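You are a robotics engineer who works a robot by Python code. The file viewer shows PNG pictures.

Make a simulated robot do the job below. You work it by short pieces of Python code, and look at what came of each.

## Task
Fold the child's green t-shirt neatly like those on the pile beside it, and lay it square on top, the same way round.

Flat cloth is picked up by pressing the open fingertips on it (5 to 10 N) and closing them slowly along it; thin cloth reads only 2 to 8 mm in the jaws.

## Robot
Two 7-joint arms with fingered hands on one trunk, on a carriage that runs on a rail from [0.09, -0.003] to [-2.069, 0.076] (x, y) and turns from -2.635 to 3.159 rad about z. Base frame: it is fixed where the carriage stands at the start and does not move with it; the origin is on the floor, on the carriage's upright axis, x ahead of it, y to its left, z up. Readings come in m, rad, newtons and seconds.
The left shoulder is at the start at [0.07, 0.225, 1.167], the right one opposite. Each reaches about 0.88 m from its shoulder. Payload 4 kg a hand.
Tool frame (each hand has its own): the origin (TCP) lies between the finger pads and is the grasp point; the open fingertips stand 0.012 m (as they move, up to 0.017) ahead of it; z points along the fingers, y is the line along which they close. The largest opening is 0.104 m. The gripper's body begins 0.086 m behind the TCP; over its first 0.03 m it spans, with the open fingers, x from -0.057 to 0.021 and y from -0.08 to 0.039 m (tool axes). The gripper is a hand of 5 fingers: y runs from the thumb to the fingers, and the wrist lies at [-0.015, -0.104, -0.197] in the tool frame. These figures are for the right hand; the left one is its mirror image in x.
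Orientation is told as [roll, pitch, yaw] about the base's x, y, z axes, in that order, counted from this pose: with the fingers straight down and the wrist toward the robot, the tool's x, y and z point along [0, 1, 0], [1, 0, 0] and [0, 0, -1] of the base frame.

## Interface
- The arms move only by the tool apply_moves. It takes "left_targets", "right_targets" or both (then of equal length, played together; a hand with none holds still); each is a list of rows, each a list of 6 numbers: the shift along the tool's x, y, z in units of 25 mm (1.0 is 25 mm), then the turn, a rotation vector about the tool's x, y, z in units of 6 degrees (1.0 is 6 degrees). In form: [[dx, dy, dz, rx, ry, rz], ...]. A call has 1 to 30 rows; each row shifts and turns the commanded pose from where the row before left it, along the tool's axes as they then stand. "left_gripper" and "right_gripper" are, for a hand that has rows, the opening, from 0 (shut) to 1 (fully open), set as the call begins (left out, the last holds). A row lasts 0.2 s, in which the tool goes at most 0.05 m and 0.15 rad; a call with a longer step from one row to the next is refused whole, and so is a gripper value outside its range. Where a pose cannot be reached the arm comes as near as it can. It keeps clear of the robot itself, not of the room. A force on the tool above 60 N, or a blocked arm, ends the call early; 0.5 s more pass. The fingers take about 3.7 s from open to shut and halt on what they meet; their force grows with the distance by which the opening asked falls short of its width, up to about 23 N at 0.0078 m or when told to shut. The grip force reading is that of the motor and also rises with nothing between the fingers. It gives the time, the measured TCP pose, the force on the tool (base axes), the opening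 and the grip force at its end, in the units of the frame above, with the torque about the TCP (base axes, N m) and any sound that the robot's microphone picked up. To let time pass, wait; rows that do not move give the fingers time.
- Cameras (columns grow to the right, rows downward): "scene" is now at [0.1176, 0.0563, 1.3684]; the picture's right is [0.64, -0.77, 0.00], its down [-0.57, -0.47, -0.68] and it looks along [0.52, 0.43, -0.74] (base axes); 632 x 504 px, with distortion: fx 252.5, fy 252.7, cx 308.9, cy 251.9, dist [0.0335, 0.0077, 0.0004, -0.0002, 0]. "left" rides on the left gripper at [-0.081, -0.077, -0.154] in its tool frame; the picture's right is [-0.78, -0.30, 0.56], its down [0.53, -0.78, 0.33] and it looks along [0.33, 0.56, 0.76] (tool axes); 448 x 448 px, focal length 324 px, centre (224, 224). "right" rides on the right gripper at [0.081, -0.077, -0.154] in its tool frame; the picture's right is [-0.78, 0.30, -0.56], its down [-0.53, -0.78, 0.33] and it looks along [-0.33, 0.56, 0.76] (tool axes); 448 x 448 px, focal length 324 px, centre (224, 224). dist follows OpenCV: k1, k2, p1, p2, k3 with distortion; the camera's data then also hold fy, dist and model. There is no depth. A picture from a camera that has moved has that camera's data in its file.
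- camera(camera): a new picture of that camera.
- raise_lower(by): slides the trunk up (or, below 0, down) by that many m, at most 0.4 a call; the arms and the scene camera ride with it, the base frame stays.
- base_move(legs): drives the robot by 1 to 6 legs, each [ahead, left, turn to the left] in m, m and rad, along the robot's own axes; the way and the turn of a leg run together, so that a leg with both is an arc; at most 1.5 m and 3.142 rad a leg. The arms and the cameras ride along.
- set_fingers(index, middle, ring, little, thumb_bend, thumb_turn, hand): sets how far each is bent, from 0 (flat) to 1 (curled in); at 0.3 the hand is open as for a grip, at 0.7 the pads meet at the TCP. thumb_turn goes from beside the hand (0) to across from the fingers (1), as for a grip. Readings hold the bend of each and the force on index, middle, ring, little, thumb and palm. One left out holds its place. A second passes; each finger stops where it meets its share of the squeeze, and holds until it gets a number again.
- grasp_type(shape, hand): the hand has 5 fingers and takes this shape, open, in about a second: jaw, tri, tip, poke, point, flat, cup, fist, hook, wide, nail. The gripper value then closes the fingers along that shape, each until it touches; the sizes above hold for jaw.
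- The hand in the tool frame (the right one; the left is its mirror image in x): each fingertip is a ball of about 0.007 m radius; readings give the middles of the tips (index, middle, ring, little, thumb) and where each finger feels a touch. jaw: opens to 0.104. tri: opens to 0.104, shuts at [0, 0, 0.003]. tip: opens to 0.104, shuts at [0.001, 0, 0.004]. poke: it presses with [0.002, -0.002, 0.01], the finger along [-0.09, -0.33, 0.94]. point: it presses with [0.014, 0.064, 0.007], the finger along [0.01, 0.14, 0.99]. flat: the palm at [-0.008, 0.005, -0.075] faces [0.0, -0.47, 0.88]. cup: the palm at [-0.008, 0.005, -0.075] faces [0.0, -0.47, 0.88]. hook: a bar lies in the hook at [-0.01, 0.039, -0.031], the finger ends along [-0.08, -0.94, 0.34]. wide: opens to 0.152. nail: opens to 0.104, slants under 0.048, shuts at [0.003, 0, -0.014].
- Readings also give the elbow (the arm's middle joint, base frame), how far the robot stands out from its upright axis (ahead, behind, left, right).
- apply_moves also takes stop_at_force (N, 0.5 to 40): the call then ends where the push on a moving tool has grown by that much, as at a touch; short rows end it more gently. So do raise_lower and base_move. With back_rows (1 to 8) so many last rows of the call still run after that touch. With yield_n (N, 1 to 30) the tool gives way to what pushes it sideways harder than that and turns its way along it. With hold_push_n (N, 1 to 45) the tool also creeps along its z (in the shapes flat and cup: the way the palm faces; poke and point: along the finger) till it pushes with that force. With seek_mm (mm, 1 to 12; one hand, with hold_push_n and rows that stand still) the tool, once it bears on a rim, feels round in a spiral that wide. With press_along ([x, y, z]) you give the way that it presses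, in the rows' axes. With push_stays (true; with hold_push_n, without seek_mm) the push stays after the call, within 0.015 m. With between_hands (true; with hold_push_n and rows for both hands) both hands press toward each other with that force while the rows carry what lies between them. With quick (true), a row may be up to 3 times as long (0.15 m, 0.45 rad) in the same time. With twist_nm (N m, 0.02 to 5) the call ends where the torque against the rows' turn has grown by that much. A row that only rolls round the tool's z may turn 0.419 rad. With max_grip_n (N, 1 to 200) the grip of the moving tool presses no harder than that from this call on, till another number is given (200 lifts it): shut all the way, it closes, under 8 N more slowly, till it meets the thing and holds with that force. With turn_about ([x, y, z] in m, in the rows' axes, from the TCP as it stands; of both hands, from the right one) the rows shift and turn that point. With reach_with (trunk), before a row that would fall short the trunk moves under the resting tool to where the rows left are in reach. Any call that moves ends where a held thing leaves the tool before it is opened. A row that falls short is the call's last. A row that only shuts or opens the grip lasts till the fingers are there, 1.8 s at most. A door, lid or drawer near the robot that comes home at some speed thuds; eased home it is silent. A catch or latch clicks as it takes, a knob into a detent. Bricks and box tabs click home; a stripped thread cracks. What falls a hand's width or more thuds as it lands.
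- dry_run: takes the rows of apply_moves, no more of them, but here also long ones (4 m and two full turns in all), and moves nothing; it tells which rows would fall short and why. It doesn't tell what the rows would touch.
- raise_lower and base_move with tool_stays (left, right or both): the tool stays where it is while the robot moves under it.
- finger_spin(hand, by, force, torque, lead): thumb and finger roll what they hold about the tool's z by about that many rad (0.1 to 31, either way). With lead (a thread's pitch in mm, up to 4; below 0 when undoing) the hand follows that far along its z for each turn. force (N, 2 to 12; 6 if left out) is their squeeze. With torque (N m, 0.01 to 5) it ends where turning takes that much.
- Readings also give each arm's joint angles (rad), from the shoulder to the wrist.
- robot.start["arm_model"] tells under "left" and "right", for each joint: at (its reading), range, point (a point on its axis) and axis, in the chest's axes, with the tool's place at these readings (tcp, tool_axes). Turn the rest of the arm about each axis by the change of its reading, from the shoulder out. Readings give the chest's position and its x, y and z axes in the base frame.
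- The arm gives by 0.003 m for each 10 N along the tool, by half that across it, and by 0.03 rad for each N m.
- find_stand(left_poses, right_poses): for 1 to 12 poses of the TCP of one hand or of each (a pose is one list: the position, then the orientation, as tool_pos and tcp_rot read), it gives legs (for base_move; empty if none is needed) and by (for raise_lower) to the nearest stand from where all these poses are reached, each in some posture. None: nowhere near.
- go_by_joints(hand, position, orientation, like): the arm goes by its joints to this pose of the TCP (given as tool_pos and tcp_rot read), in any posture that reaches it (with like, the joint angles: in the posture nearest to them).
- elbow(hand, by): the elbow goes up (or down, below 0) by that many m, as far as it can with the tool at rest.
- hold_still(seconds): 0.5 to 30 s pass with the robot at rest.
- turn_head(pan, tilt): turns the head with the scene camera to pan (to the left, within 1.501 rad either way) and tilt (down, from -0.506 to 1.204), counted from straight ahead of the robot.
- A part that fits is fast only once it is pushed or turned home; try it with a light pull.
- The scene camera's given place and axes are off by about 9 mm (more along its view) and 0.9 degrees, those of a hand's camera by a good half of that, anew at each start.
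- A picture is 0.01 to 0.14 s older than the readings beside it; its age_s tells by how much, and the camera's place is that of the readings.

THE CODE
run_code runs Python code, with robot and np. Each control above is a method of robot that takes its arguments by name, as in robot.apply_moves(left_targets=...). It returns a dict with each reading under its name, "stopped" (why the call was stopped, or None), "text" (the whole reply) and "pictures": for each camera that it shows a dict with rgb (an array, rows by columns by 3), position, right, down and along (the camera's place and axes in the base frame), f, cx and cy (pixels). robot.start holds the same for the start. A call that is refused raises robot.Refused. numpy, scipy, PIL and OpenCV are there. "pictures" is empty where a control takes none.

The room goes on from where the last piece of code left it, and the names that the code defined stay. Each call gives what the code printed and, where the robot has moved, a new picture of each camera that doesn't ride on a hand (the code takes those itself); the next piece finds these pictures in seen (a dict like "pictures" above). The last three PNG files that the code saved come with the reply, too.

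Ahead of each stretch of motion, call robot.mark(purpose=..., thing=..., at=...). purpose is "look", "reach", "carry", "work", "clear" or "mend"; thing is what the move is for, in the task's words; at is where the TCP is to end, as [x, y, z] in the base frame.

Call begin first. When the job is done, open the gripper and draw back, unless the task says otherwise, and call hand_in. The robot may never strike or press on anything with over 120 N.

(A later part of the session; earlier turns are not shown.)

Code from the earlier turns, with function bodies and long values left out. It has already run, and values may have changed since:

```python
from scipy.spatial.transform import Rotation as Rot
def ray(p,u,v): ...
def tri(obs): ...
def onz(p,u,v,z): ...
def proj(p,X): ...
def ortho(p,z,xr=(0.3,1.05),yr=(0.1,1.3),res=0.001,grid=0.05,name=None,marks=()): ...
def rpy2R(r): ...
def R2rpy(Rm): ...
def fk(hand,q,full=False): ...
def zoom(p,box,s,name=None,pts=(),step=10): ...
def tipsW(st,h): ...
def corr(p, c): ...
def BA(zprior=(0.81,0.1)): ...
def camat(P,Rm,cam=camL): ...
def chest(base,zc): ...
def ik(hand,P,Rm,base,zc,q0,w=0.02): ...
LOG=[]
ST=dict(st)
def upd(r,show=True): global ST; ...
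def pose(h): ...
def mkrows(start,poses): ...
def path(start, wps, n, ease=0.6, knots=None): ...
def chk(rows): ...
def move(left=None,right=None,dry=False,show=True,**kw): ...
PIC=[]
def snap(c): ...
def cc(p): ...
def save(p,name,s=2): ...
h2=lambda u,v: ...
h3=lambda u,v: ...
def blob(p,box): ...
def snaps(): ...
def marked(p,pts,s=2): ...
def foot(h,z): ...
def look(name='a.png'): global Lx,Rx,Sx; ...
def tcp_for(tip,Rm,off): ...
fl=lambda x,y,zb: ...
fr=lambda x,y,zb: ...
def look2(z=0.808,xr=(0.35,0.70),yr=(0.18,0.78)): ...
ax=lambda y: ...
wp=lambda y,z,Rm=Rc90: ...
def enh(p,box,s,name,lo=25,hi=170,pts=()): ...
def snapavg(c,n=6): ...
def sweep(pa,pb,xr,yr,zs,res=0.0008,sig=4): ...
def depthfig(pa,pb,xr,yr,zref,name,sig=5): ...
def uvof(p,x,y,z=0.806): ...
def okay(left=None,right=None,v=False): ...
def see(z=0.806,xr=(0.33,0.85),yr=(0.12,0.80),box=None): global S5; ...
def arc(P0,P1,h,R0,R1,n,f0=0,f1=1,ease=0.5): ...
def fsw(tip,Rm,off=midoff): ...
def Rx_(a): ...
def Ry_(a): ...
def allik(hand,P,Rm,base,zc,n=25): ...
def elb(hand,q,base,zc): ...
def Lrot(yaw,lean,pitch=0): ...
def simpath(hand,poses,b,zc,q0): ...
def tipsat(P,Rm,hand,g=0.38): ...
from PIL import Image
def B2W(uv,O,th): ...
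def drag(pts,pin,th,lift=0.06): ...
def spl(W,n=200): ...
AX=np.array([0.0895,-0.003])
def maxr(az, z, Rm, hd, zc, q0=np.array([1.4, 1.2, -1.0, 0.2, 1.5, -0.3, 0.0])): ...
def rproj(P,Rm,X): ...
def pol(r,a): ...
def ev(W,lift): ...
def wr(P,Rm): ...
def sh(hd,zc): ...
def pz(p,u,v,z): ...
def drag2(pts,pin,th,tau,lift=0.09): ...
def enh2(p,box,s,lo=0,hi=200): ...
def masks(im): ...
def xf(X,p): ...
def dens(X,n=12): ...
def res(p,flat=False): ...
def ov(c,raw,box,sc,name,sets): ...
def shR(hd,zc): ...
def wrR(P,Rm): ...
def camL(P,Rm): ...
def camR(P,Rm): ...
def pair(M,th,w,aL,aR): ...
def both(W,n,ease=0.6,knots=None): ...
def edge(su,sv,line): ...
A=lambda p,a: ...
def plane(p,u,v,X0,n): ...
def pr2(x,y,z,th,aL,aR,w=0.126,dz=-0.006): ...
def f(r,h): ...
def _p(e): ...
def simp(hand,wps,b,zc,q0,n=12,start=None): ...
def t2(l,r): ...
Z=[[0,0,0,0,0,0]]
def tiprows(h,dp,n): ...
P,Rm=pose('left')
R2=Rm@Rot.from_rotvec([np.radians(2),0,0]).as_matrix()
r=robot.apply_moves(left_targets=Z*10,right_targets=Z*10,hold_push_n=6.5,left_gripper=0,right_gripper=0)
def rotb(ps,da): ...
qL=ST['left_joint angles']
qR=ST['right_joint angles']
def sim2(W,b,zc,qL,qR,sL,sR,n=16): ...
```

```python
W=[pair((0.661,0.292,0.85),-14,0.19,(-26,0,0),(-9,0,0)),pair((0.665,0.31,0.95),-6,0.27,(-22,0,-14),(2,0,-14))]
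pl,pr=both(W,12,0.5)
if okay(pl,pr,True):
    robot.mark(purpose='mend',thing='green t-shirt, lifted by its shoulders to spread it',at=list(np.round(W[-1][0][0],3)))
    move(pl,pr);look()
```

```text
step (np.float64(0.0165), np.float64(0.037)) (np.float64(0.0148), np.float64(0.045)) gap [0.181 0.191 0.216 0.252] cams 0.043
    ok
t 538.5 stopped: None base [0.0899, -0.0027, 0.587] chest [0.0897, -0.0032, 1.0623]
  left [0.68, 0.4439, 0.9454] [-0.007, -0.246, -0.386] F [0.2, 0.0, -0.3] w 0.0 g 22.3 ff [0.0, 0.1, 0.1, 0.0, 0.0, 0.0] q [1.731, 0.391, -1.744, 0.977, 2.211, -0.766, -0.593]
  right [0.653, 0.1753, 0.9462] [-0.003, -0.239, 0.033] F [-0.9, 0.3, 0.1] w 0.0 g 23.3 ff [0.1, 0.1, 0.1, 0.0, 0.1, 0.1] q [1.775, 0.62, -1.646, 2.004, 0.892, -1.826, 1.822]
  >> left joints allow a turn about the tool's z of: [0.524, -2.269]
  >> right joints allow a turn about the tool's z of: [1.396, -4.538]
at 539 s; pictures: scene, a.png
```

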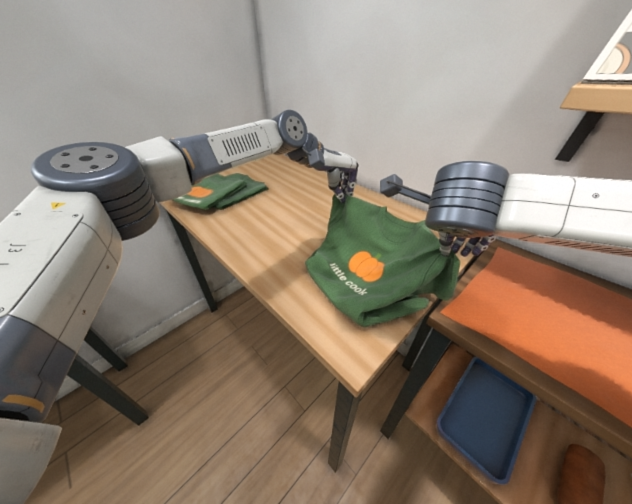

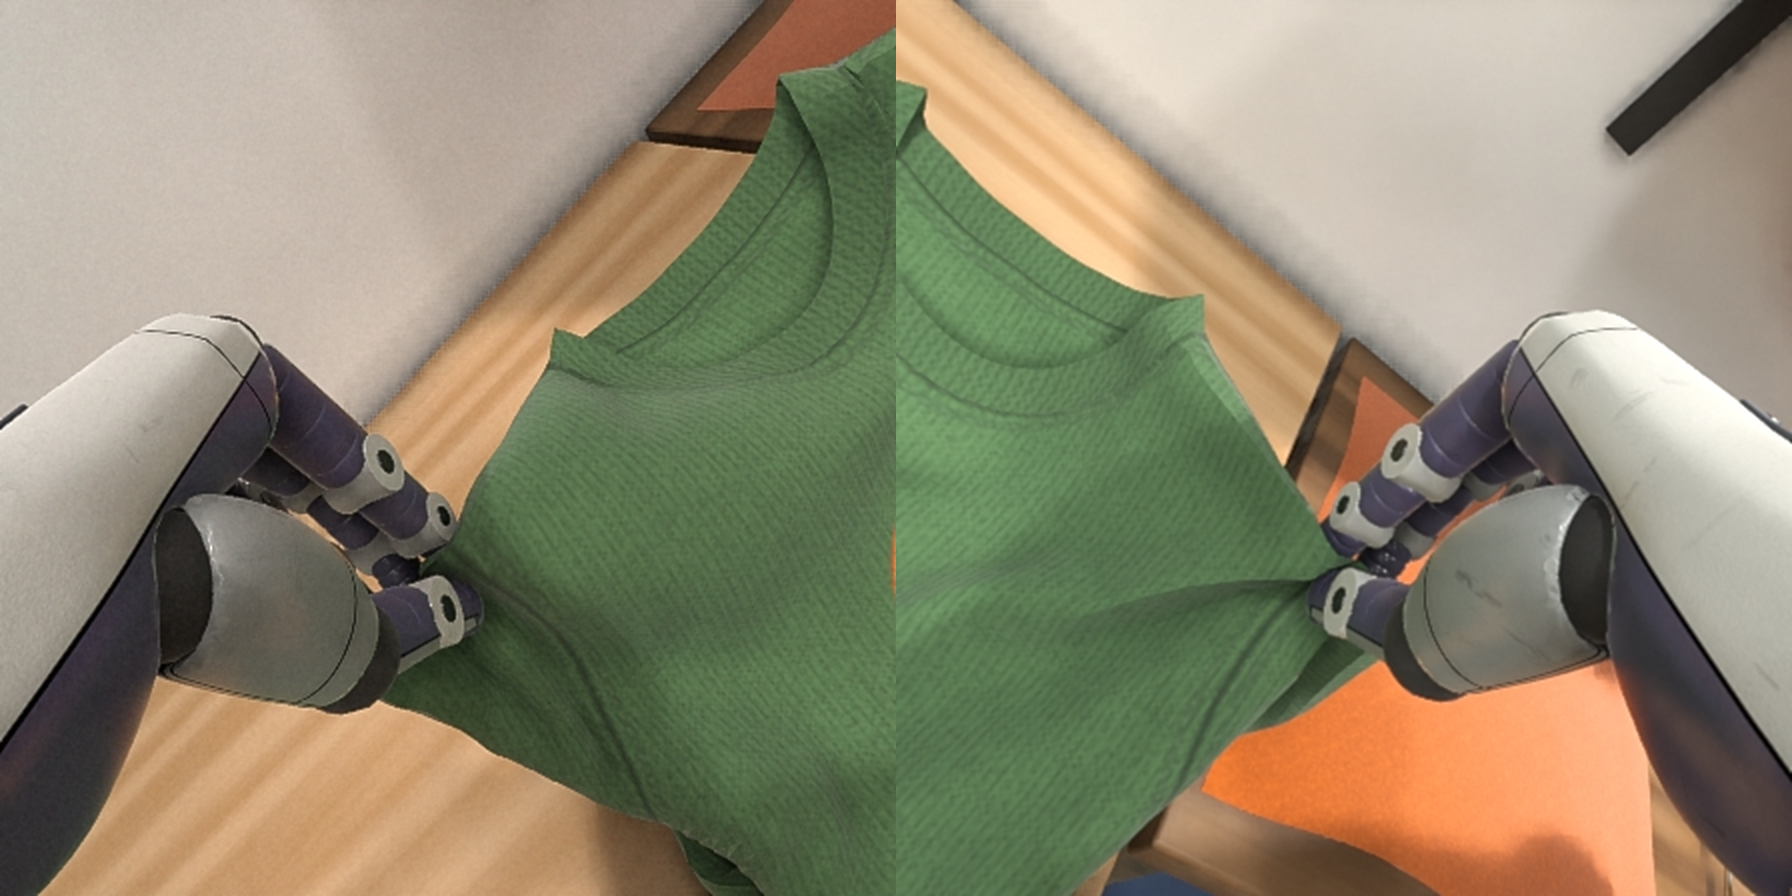

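```python
W=[pair((0.672,0.33,1.05),8,0.295,(-20,0,-26),(14,0,-26)),pair((0.675,0.345,1.15),24,0.305,(-18,0,-38),(26,0,-38))]
pl,pr=both(W,12,0.4)
if okay(pl,pr,True):
    robot.mark(purpose='mend',thing='green t-shirt, lifted by its shoulders to spread it',at=list(np.round(W[-1][0][0]+[0,0,0.15],3)))
    move(pl,pr)
    r=robot.raise_lower(by=0.15);LOG.append(r);upd(r)
    look()
    Image.fromarray(Sx['rgb']).resize((1264,1008),Image.BICUBIC).save('b.png')
```

```text
step (np.float64(0.0221), np.float64(0.044)) (np.float64(0.0227), np.float64(0.061)) gap [0.274 0.288 0.297 0.302] cams 0.167
    ok
t 541.9 stopped: None base [0.0899, -0.0027, 0.587] chest [0.0896, -0.0032, 1.0626]
  left [0.6127, 0.4837, 1.1497] [0.007, -0.66, -0.316] F [0.1, 0.2, -0.7] w 0.0 g 23.7 ff [0.0, 0.1, 0.0, 0.0, 0.0, 0.0] q [1.901, 0.731, -1.567, 1.285, 2.283, -0.628, -0.536]
  right [0.7364, 0.2056, 1.1498] [0.0, -0.665, 0.454] F [-1.3, -0.1, -0.3] w 0.0 g 23.2 ff [0.0, 0.0, 0.0, 0.0, 0.1, 0.0] q [2.0, 0.77, -1.562, 1.873, 0.712, -1.342, 1.297]
  >> left joints allow a turn about the tool's z of: [1.047, -2.793]
  >> right joints allow a turn about the tool's z of: [2.094, -3.665]
t 544.5 stopped: None base [0.0899, -0.0026, 0.587] chest [0.0901, -0.0028, 1.212]
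  left [0.613, 0.4841, 1.2982] [0.005, -0.66, -0.316] F [0.2, 0.0, -0.3] w 0.0 g 23.3 ff [0.0, 0.0, 0.0, 0.0, 0.0, 0.0] q [1.902, 0.731, -1.573, 1.286, 2.286, -0.628, -0.538]
  right [0.7372, 0.2058, 1.2986] [0.0, -0.665, 0.452] F [-0.9, -0.1, -0.4] w 0.0 g 23.3 ff [0.1, 0.1, 0.1, 0.0, 0.1, 0.0] q [2.0, 0.771, -1.562, 1.873, 0.712, -1.342, 1.299]
at 546 s; pictures: scene, a.png, b.png
```

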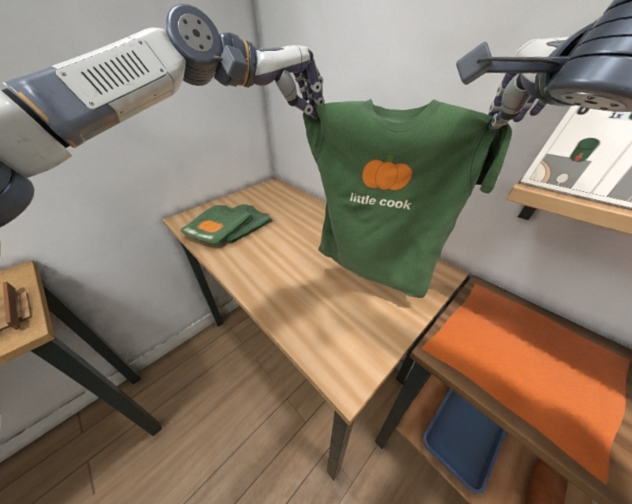

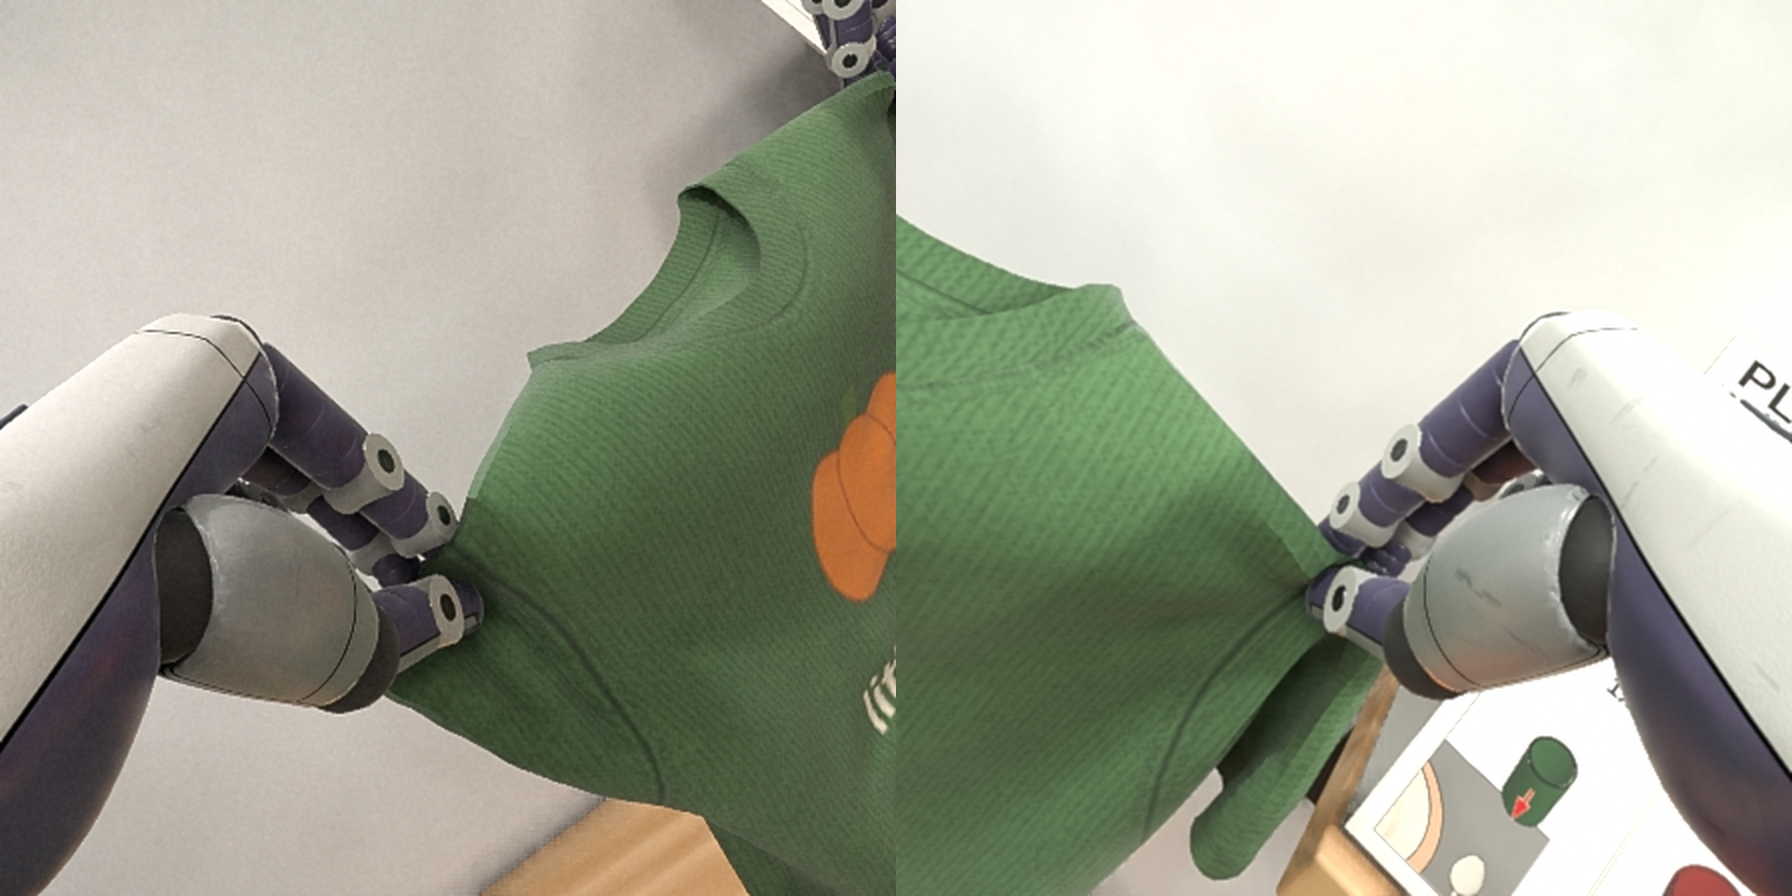

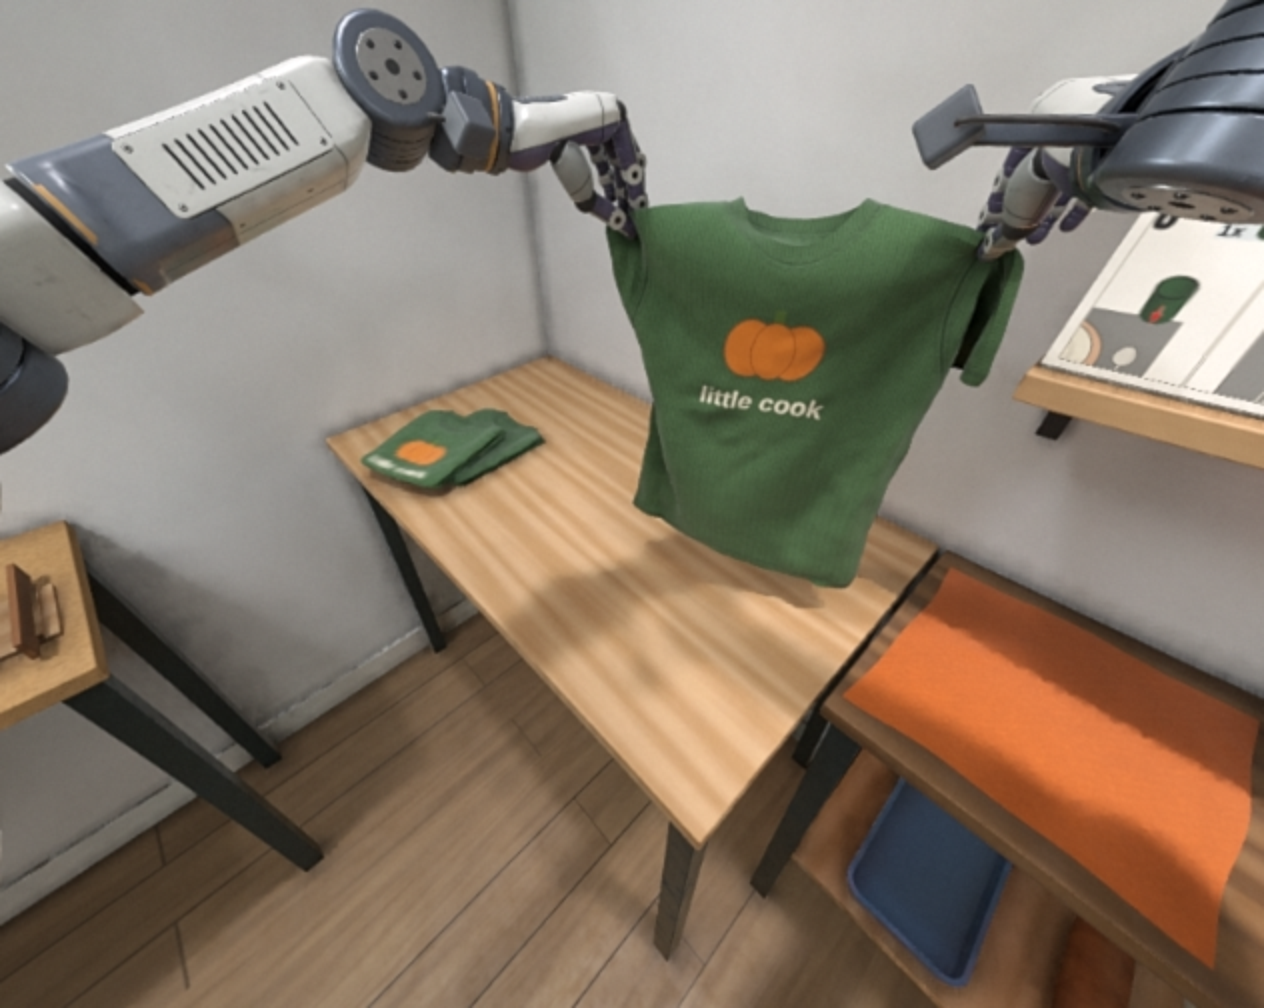

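```python
Sold=[p for p in PIC if p['cam']=='scene'][-3]
print(Sold['position'],Sx['position'])
print(tri([(Sold,1120/2,215/2),(Sx,1014/2,398/2)]), tri([(Sx,1029/2,368/2),(Rx,(1313-896)/2,827/2)]))
robot.mark(purpose='mend',thing='green t-shirt, carried to be laid flat, print down',at=[0.41,0.64,1.30])
r=robot.base_move(legs=[[0,0,0.36]]);LOG.append(r);upd(r)
look();Image.fromarray(Sx['rgb']).resize((1264,1008),Image.BICUBIC).save('b.png')
```

```text
[0.1964 0.0908 1.2743] [0.1982 0.0912 1.425 ]
(array([0.7783, 0.1377, 1.185 ]), [np.float64(0.0008339424839950972), np.float64(0.0008339424839951855)]) (array([0.7667, 0.1446, 1.2125]), [np.float64(0.009077827195225438), np.float64(0.009077827195225525)])
t 547.5 stopped: None base [0.0899, -0.0042, 0.949] chest [0.0907, -0.0038, 1.212]
  left [0.4058, 0.6377, 1.3] [0.007, -0.66, 0.047] F [0.4, -0.3, -0.2] w 0.0 g 22.7 ff [0.0, 0.0, 0.0, 0.0, 0.1, 0.1] q [1.904, 0.73, -1.571, 1.281, 2.288, -0.63, -0.539]
  right [0.6209, 0.4218, 1.2996] [0.002, -0.665, 0.815] F [-0.9, -0.4, -0.3] w 0.0 g 23.3 ff [0.0, 0.1, 0.0, 0.0, 0.0, 0.0] q [2.002, 0.771, -1.562, 1.873, 0.712, -1.344, 1.297]
at 549 s; pictures: scene, a.png, b.png
```

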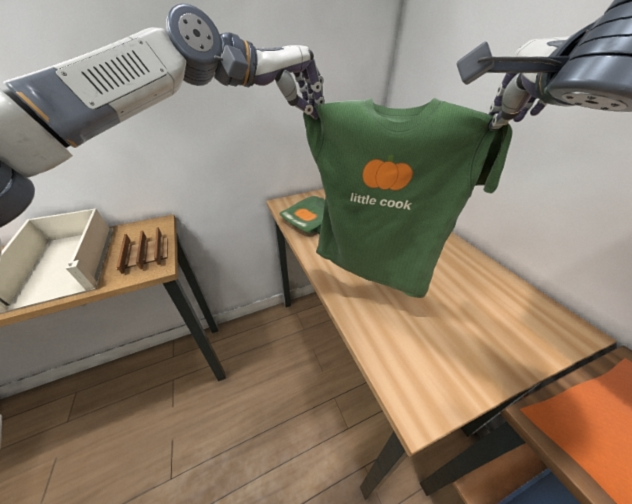

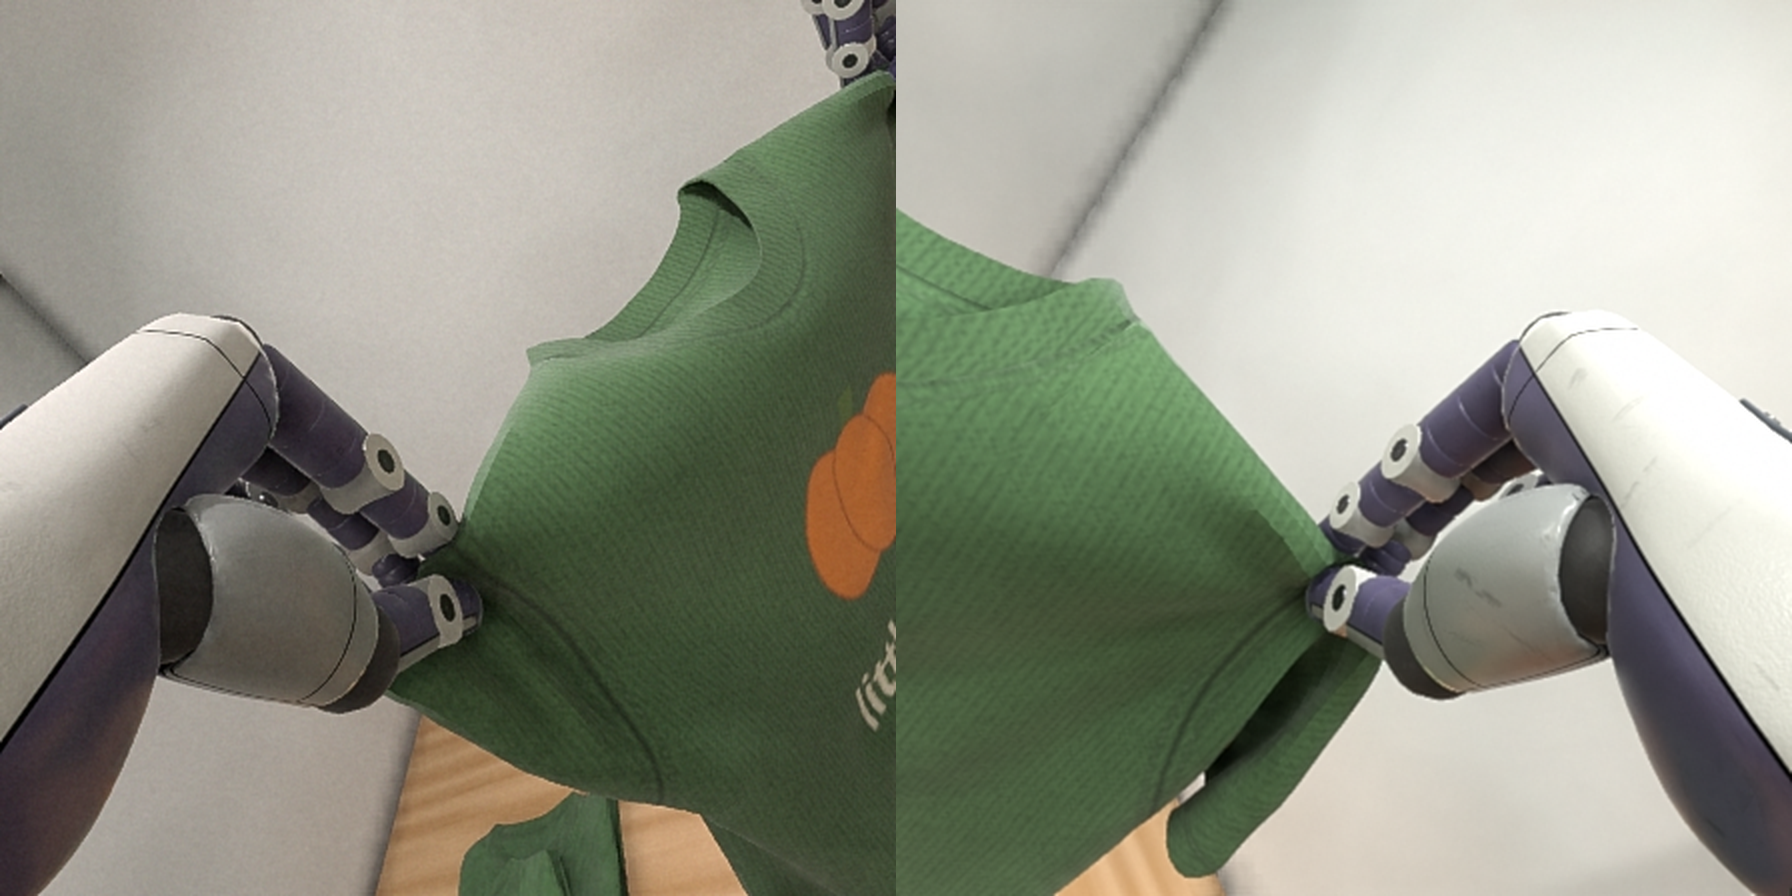

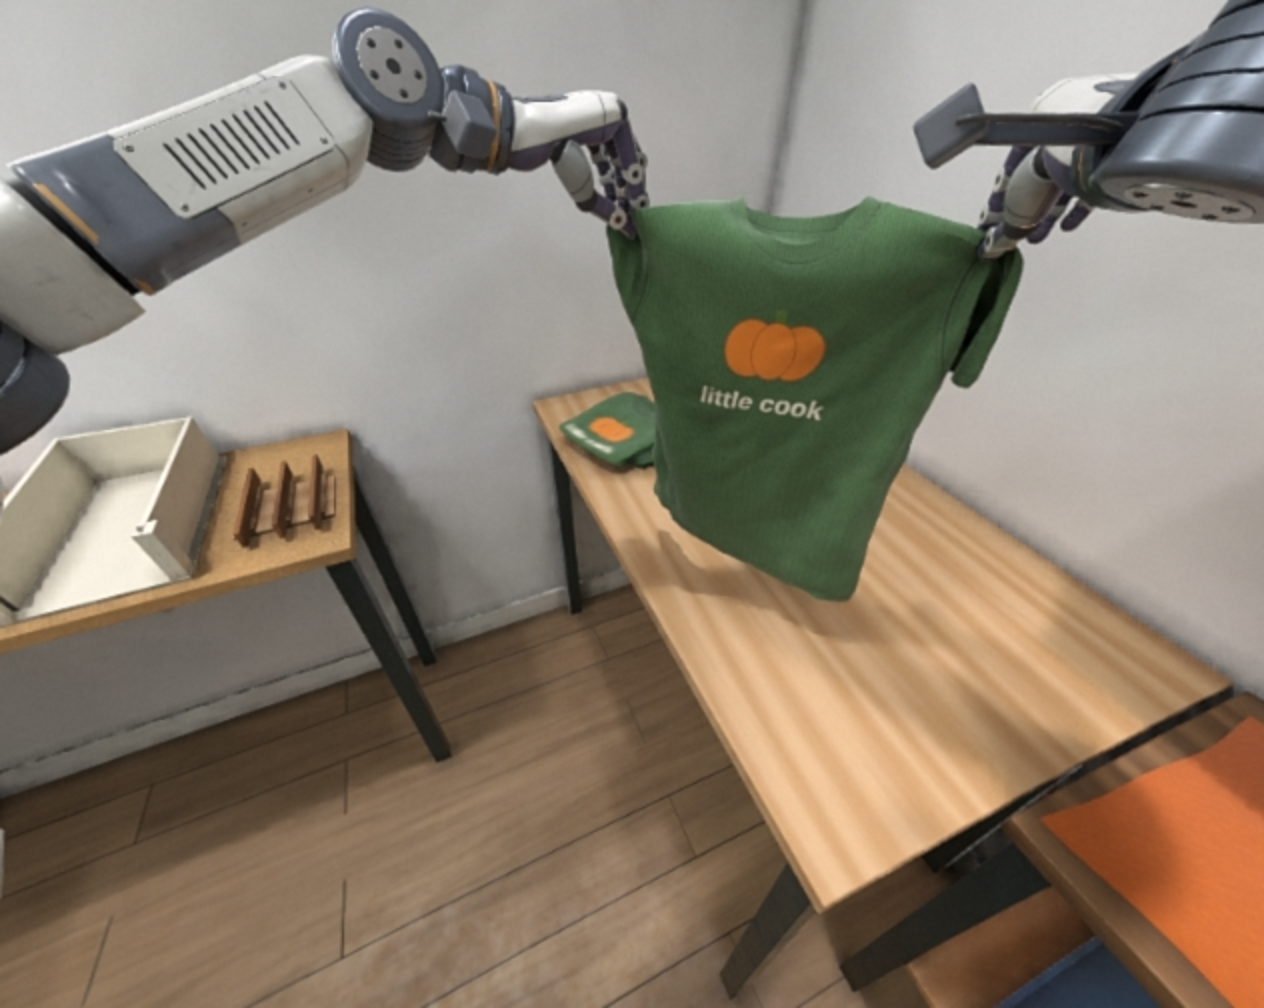

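```python
w=0.307
WA=[pair((0.545,0.62,1.30),68,w,(12,0,-42),(54,0,-48)),pair((0.562,0.675,1.285),90,w,(20,0,-45),(60,0,-55))]
plA,prA=both(WA,14,0.8)
print(okay(plA,prA,True))
def laypath(yL,x0=0.562,pitL=-15):
    D=[(0.02,0.445),(0.08,0.40),(0.18,0.31),(0.28,0.22),(0.38,0.12),(0.45,0.055),(0.485,0.03)]
    W=[]
    for d,h in D:
        f=d/0.485
        W.append(pair((x0+0.005*f,0.675-d,0.801+h),90,w,(20+(yL-20)*f,0,-45+(pitL+45)*f),(60,0,-55+35*f)))
    return W
for yL in (20,5,-10,-25):
    W=WA+laypath(yL)
    pl=[x[0] for x in W];pr=[x[1] for x in W]
    print(yL);okay(pl,pr,True)
    o=simpath('right',pr,(0.0899,-0.004,0.949),1.212,ST['right_joint angles'])
print([ (np.round(x[3],2),np.round(wrR(*p),2)) for x,p in zip(o,pr)])
```

```text
step (np.float64(0.0072), np.float64(0.037)) (np.float64(0.0279), np.float64(0.04)) gap [0.306 0.31  0.309 0.305 0.306] cams 0.274
    ok
True
20
    ok
5
    ok
-10
    ok
-25
    ok
[(array([0.61, 0.07, 1.3 ]), array([0.57, 0.38, 1.35])), (array([0.54, 0.17, 1.27]), array([0.62, 0.48, 1.31])), (array([0.57, 0.14, 1.25]), array([0.62, 0.46, 1.28])), (array([0.62, 0.08, 1.23]), array([0.62, 0.4 , 1.25])), (array([ 0.65, -0.01,  1.21]), array([0.63, 0.31, 1.19])), (array([ 0.65, -0.1 ,  1.19]), array([0.63, 0.22, 1.12])), (array([ 0.64, -0.17,  1.17]), array([0.64, 0.13, 1.05])), (array([ 0.63, -0.2 ,  1.17]), array([0.65, 0.07, 1.  ])), (array([ 0.62, -0.22,  1.17]), array([0.65, 0.04, 0.98]))]
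at 553 s; pictures: scene
```

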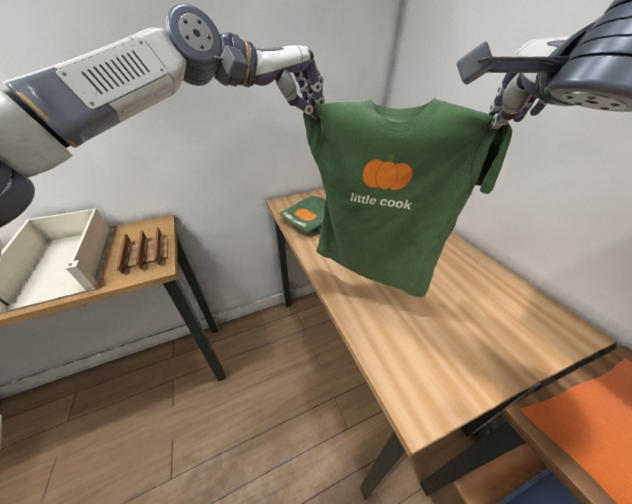

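```python
plA,prA=both(WA,18,1.0)
move(plA,prA)
look();Image.fromarray(Sx['rgb']).resize((1264,1008),Image.BICUBIC).save('b.png')
```

```text
step (np.float64(0.0061), np.float64(0.03)) (np.float64(0.0234), np.float64(0.033)) gap [0.305 0.309 0.311 0.307 0.304 0.306] cams 0.273
t 558.0 stopped: None base [0.0898, -0.0042, 0.949] chest [0.0897, -0.0031, 1.2121]
  left [0.4073, 0.676, 1.285] [-0.007, -0.787, 0.351] F [0.9, 0.2, -0.5] w 0.0 g 22.3 ff [0.0, 0.0, 0.1, 0.0, 0.0, 0.0] q [2.142, 0.733, -2.047, 1.449, 1.932, -0.122, 0.063]
  right [0.7139, 0.6762, 1.2856] [-0.009, -0.96, 1.056] F [-2.0, -0.8, -0.5] w 0.0 g 22.9 ff [0.1, 0.0, 0.0, 0.0, 0.0, 0.0] q [1.731, 0.19, -1.569, 0.637, 0.354, -0.368, 1.248]
  >> left joints allow a turn about the tool's z of: [0.0, 0.0]
  >> right joints allow a turn about the tool's z of: [0.698, -0.175]
at 559 s; pictures: scene, a.png, b.png
```

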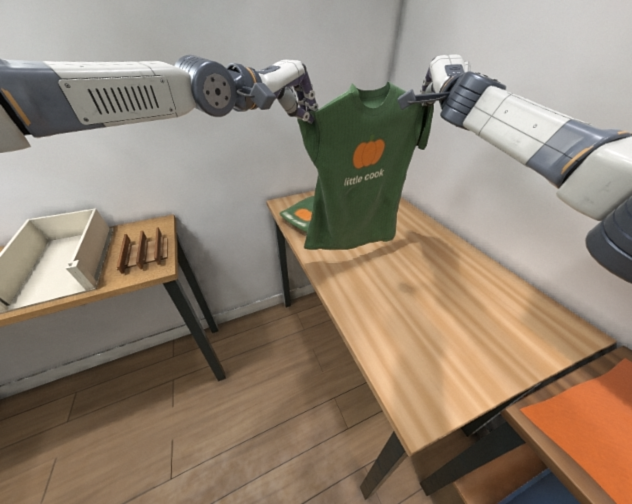

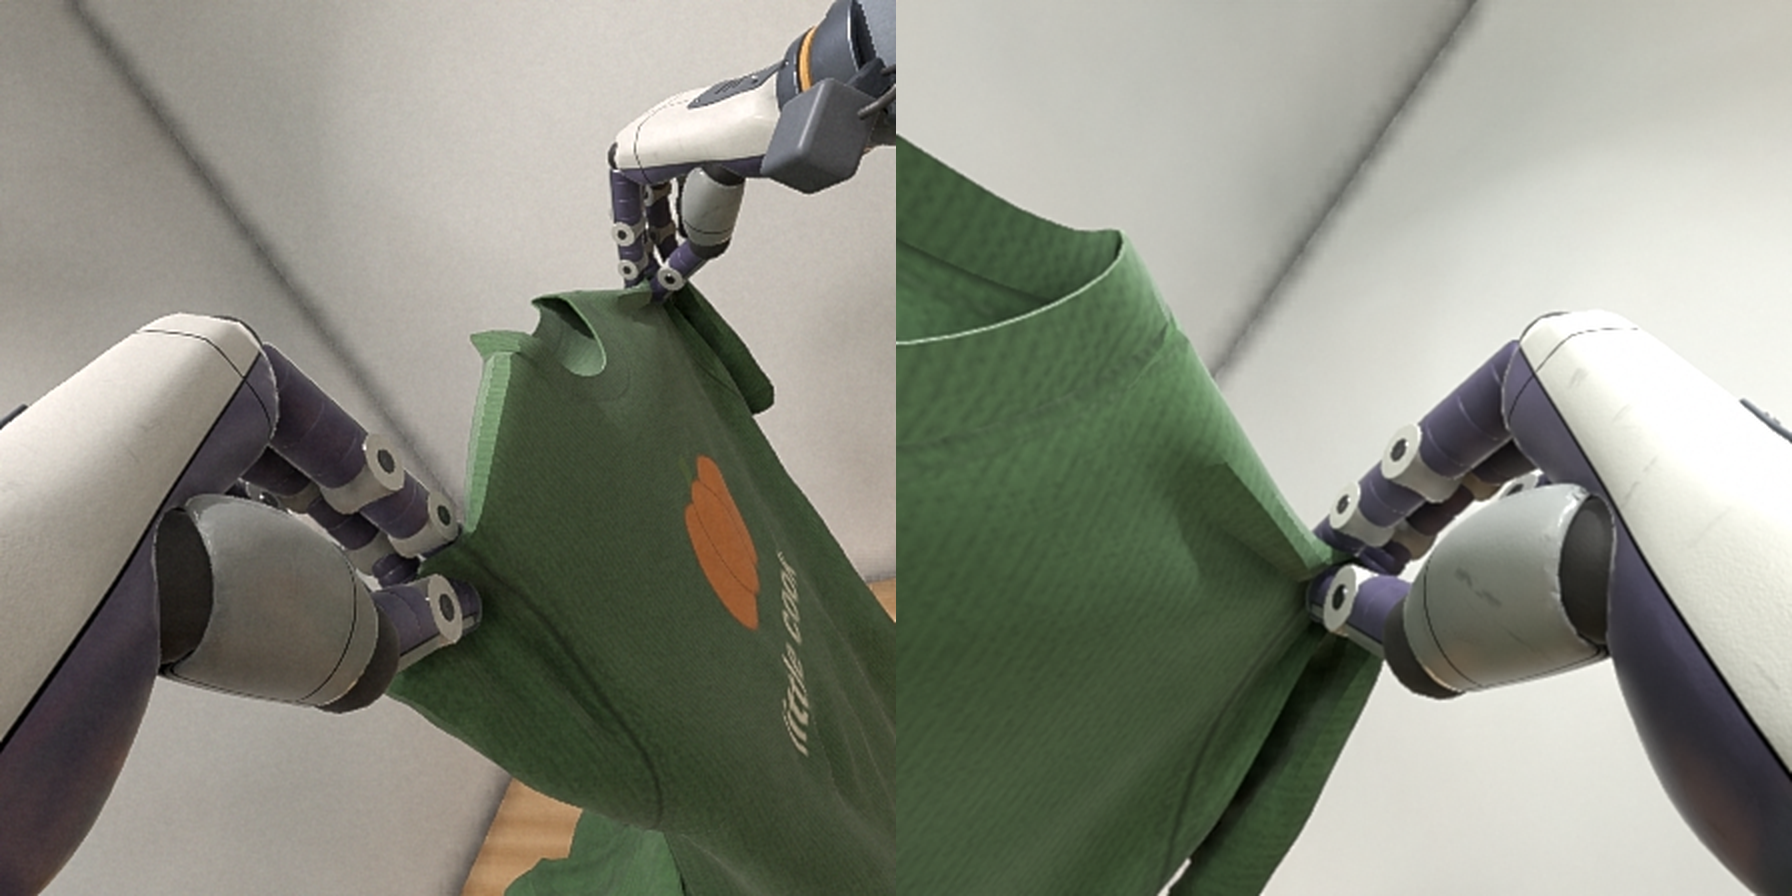

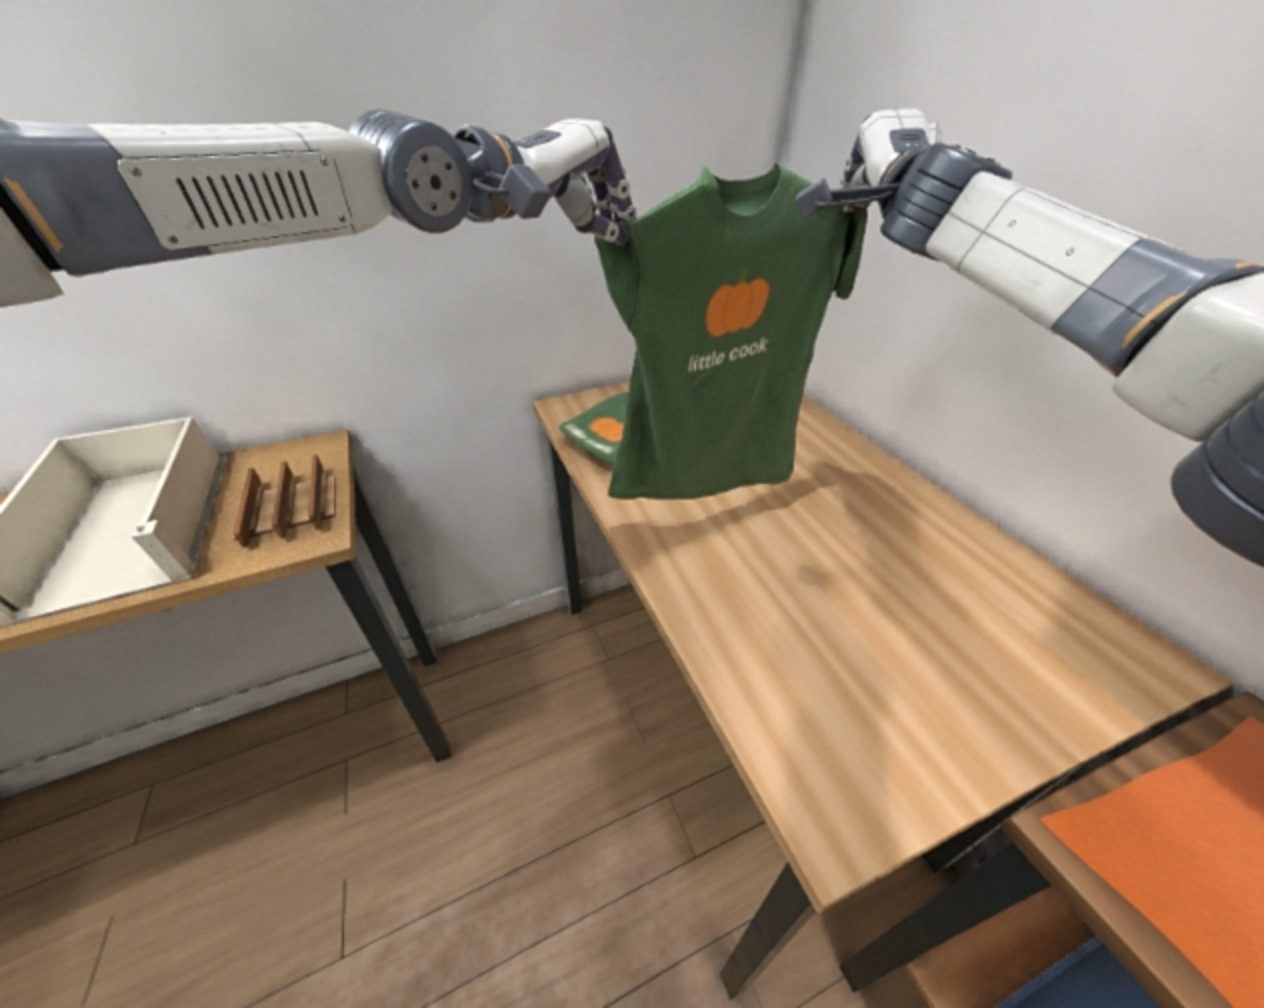

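```python
for u,v in [(610,496),(700,497),(792,480)]:
    o,d=ray(Sx,u/2,v/2);print(np.round(o+d*(0.676-o[1])/d[1],3))
D=[(0.0,0.452),(0.02,0.425),(0.08,0.38),(0.18,0.292),(0.28,0.203),(0.38,0.113),(0.44,0.06),(0.48,0.032)]
W=[]
for d,h in D:
    f=d/0.48
    W.append(pair((0.563+0.006*f,0.676-d,0.801+h),90,w,(20-5*f,0,-45+27*f),(60,0,-55+35*f)))
pl,pr=both(W,30,0.5)
okay(pl,pr,True)
```

```text
[0.391 0.676 0.937]
[0.557 0.676 0.88 ]
[0.758 0.676 0.853]
step (np.float64(0.0294), np.float64(0.022)) (np.float64(0.0294), np.float64(0.028)) gap [0.307 0.307 0.307 0.307 0.307 0.307 0.307 0.307 0.307 0.307] cams 0.273
    ok
at 559 s; pictures: scene
```

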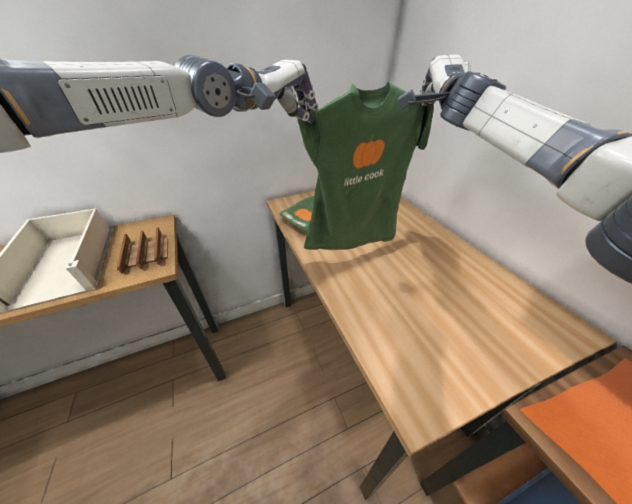

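```python
robot.mark(purpose='mend',thing='green t-shirt, laid flat print down for refolding',at=list(np.round(W[-1][0][0],3)))
move(pl,pr)
look();Image.fromarray(Sx['rgb']).resize((1264,1008),Image.BICUBIC).save('b.png')
ortho(Sx,0.806,xr=(0.28,0.92),yr=(0.05,0.85),res=0.001,name='c.png');
```

```text
t 567.1 stopped: None base [0.0898, -0.0042, 0.949] chest [0.0896, -0.0032, 1.2126]
  left [0.4155, 0.1968, 0.8316] [0.0, -0.311, 0.265] F [0.9, 0.5, 0.0] w 0.0 g 23.5 ff [0.0, 0.0, 0.0, 0.0, 0.1, 0.1] q [0.494, 0.211, -1.44, 2.026, -0.209, -1.232, 0.927]
  right [0.7208, 0.1969, 0.8318] [0.005, -0.347, 1.044] F [-1.6, -0.3, 0.4] w 0.0 g 23.2 ff [0.0, 0.0, 0.0, 0.1, 0.1, 0.0] q [0.988, 1.386, -1.66, 1.857, -0.237, -0.4, 1.751]
  >> left joints allow a turn about the tool's z of: [1.396, -0.873]
  >> right joints allow a turn about the tool's z of: [2.618, -5.236]
at 567 s; pictures: scene, a.png, b.png, c.png
```

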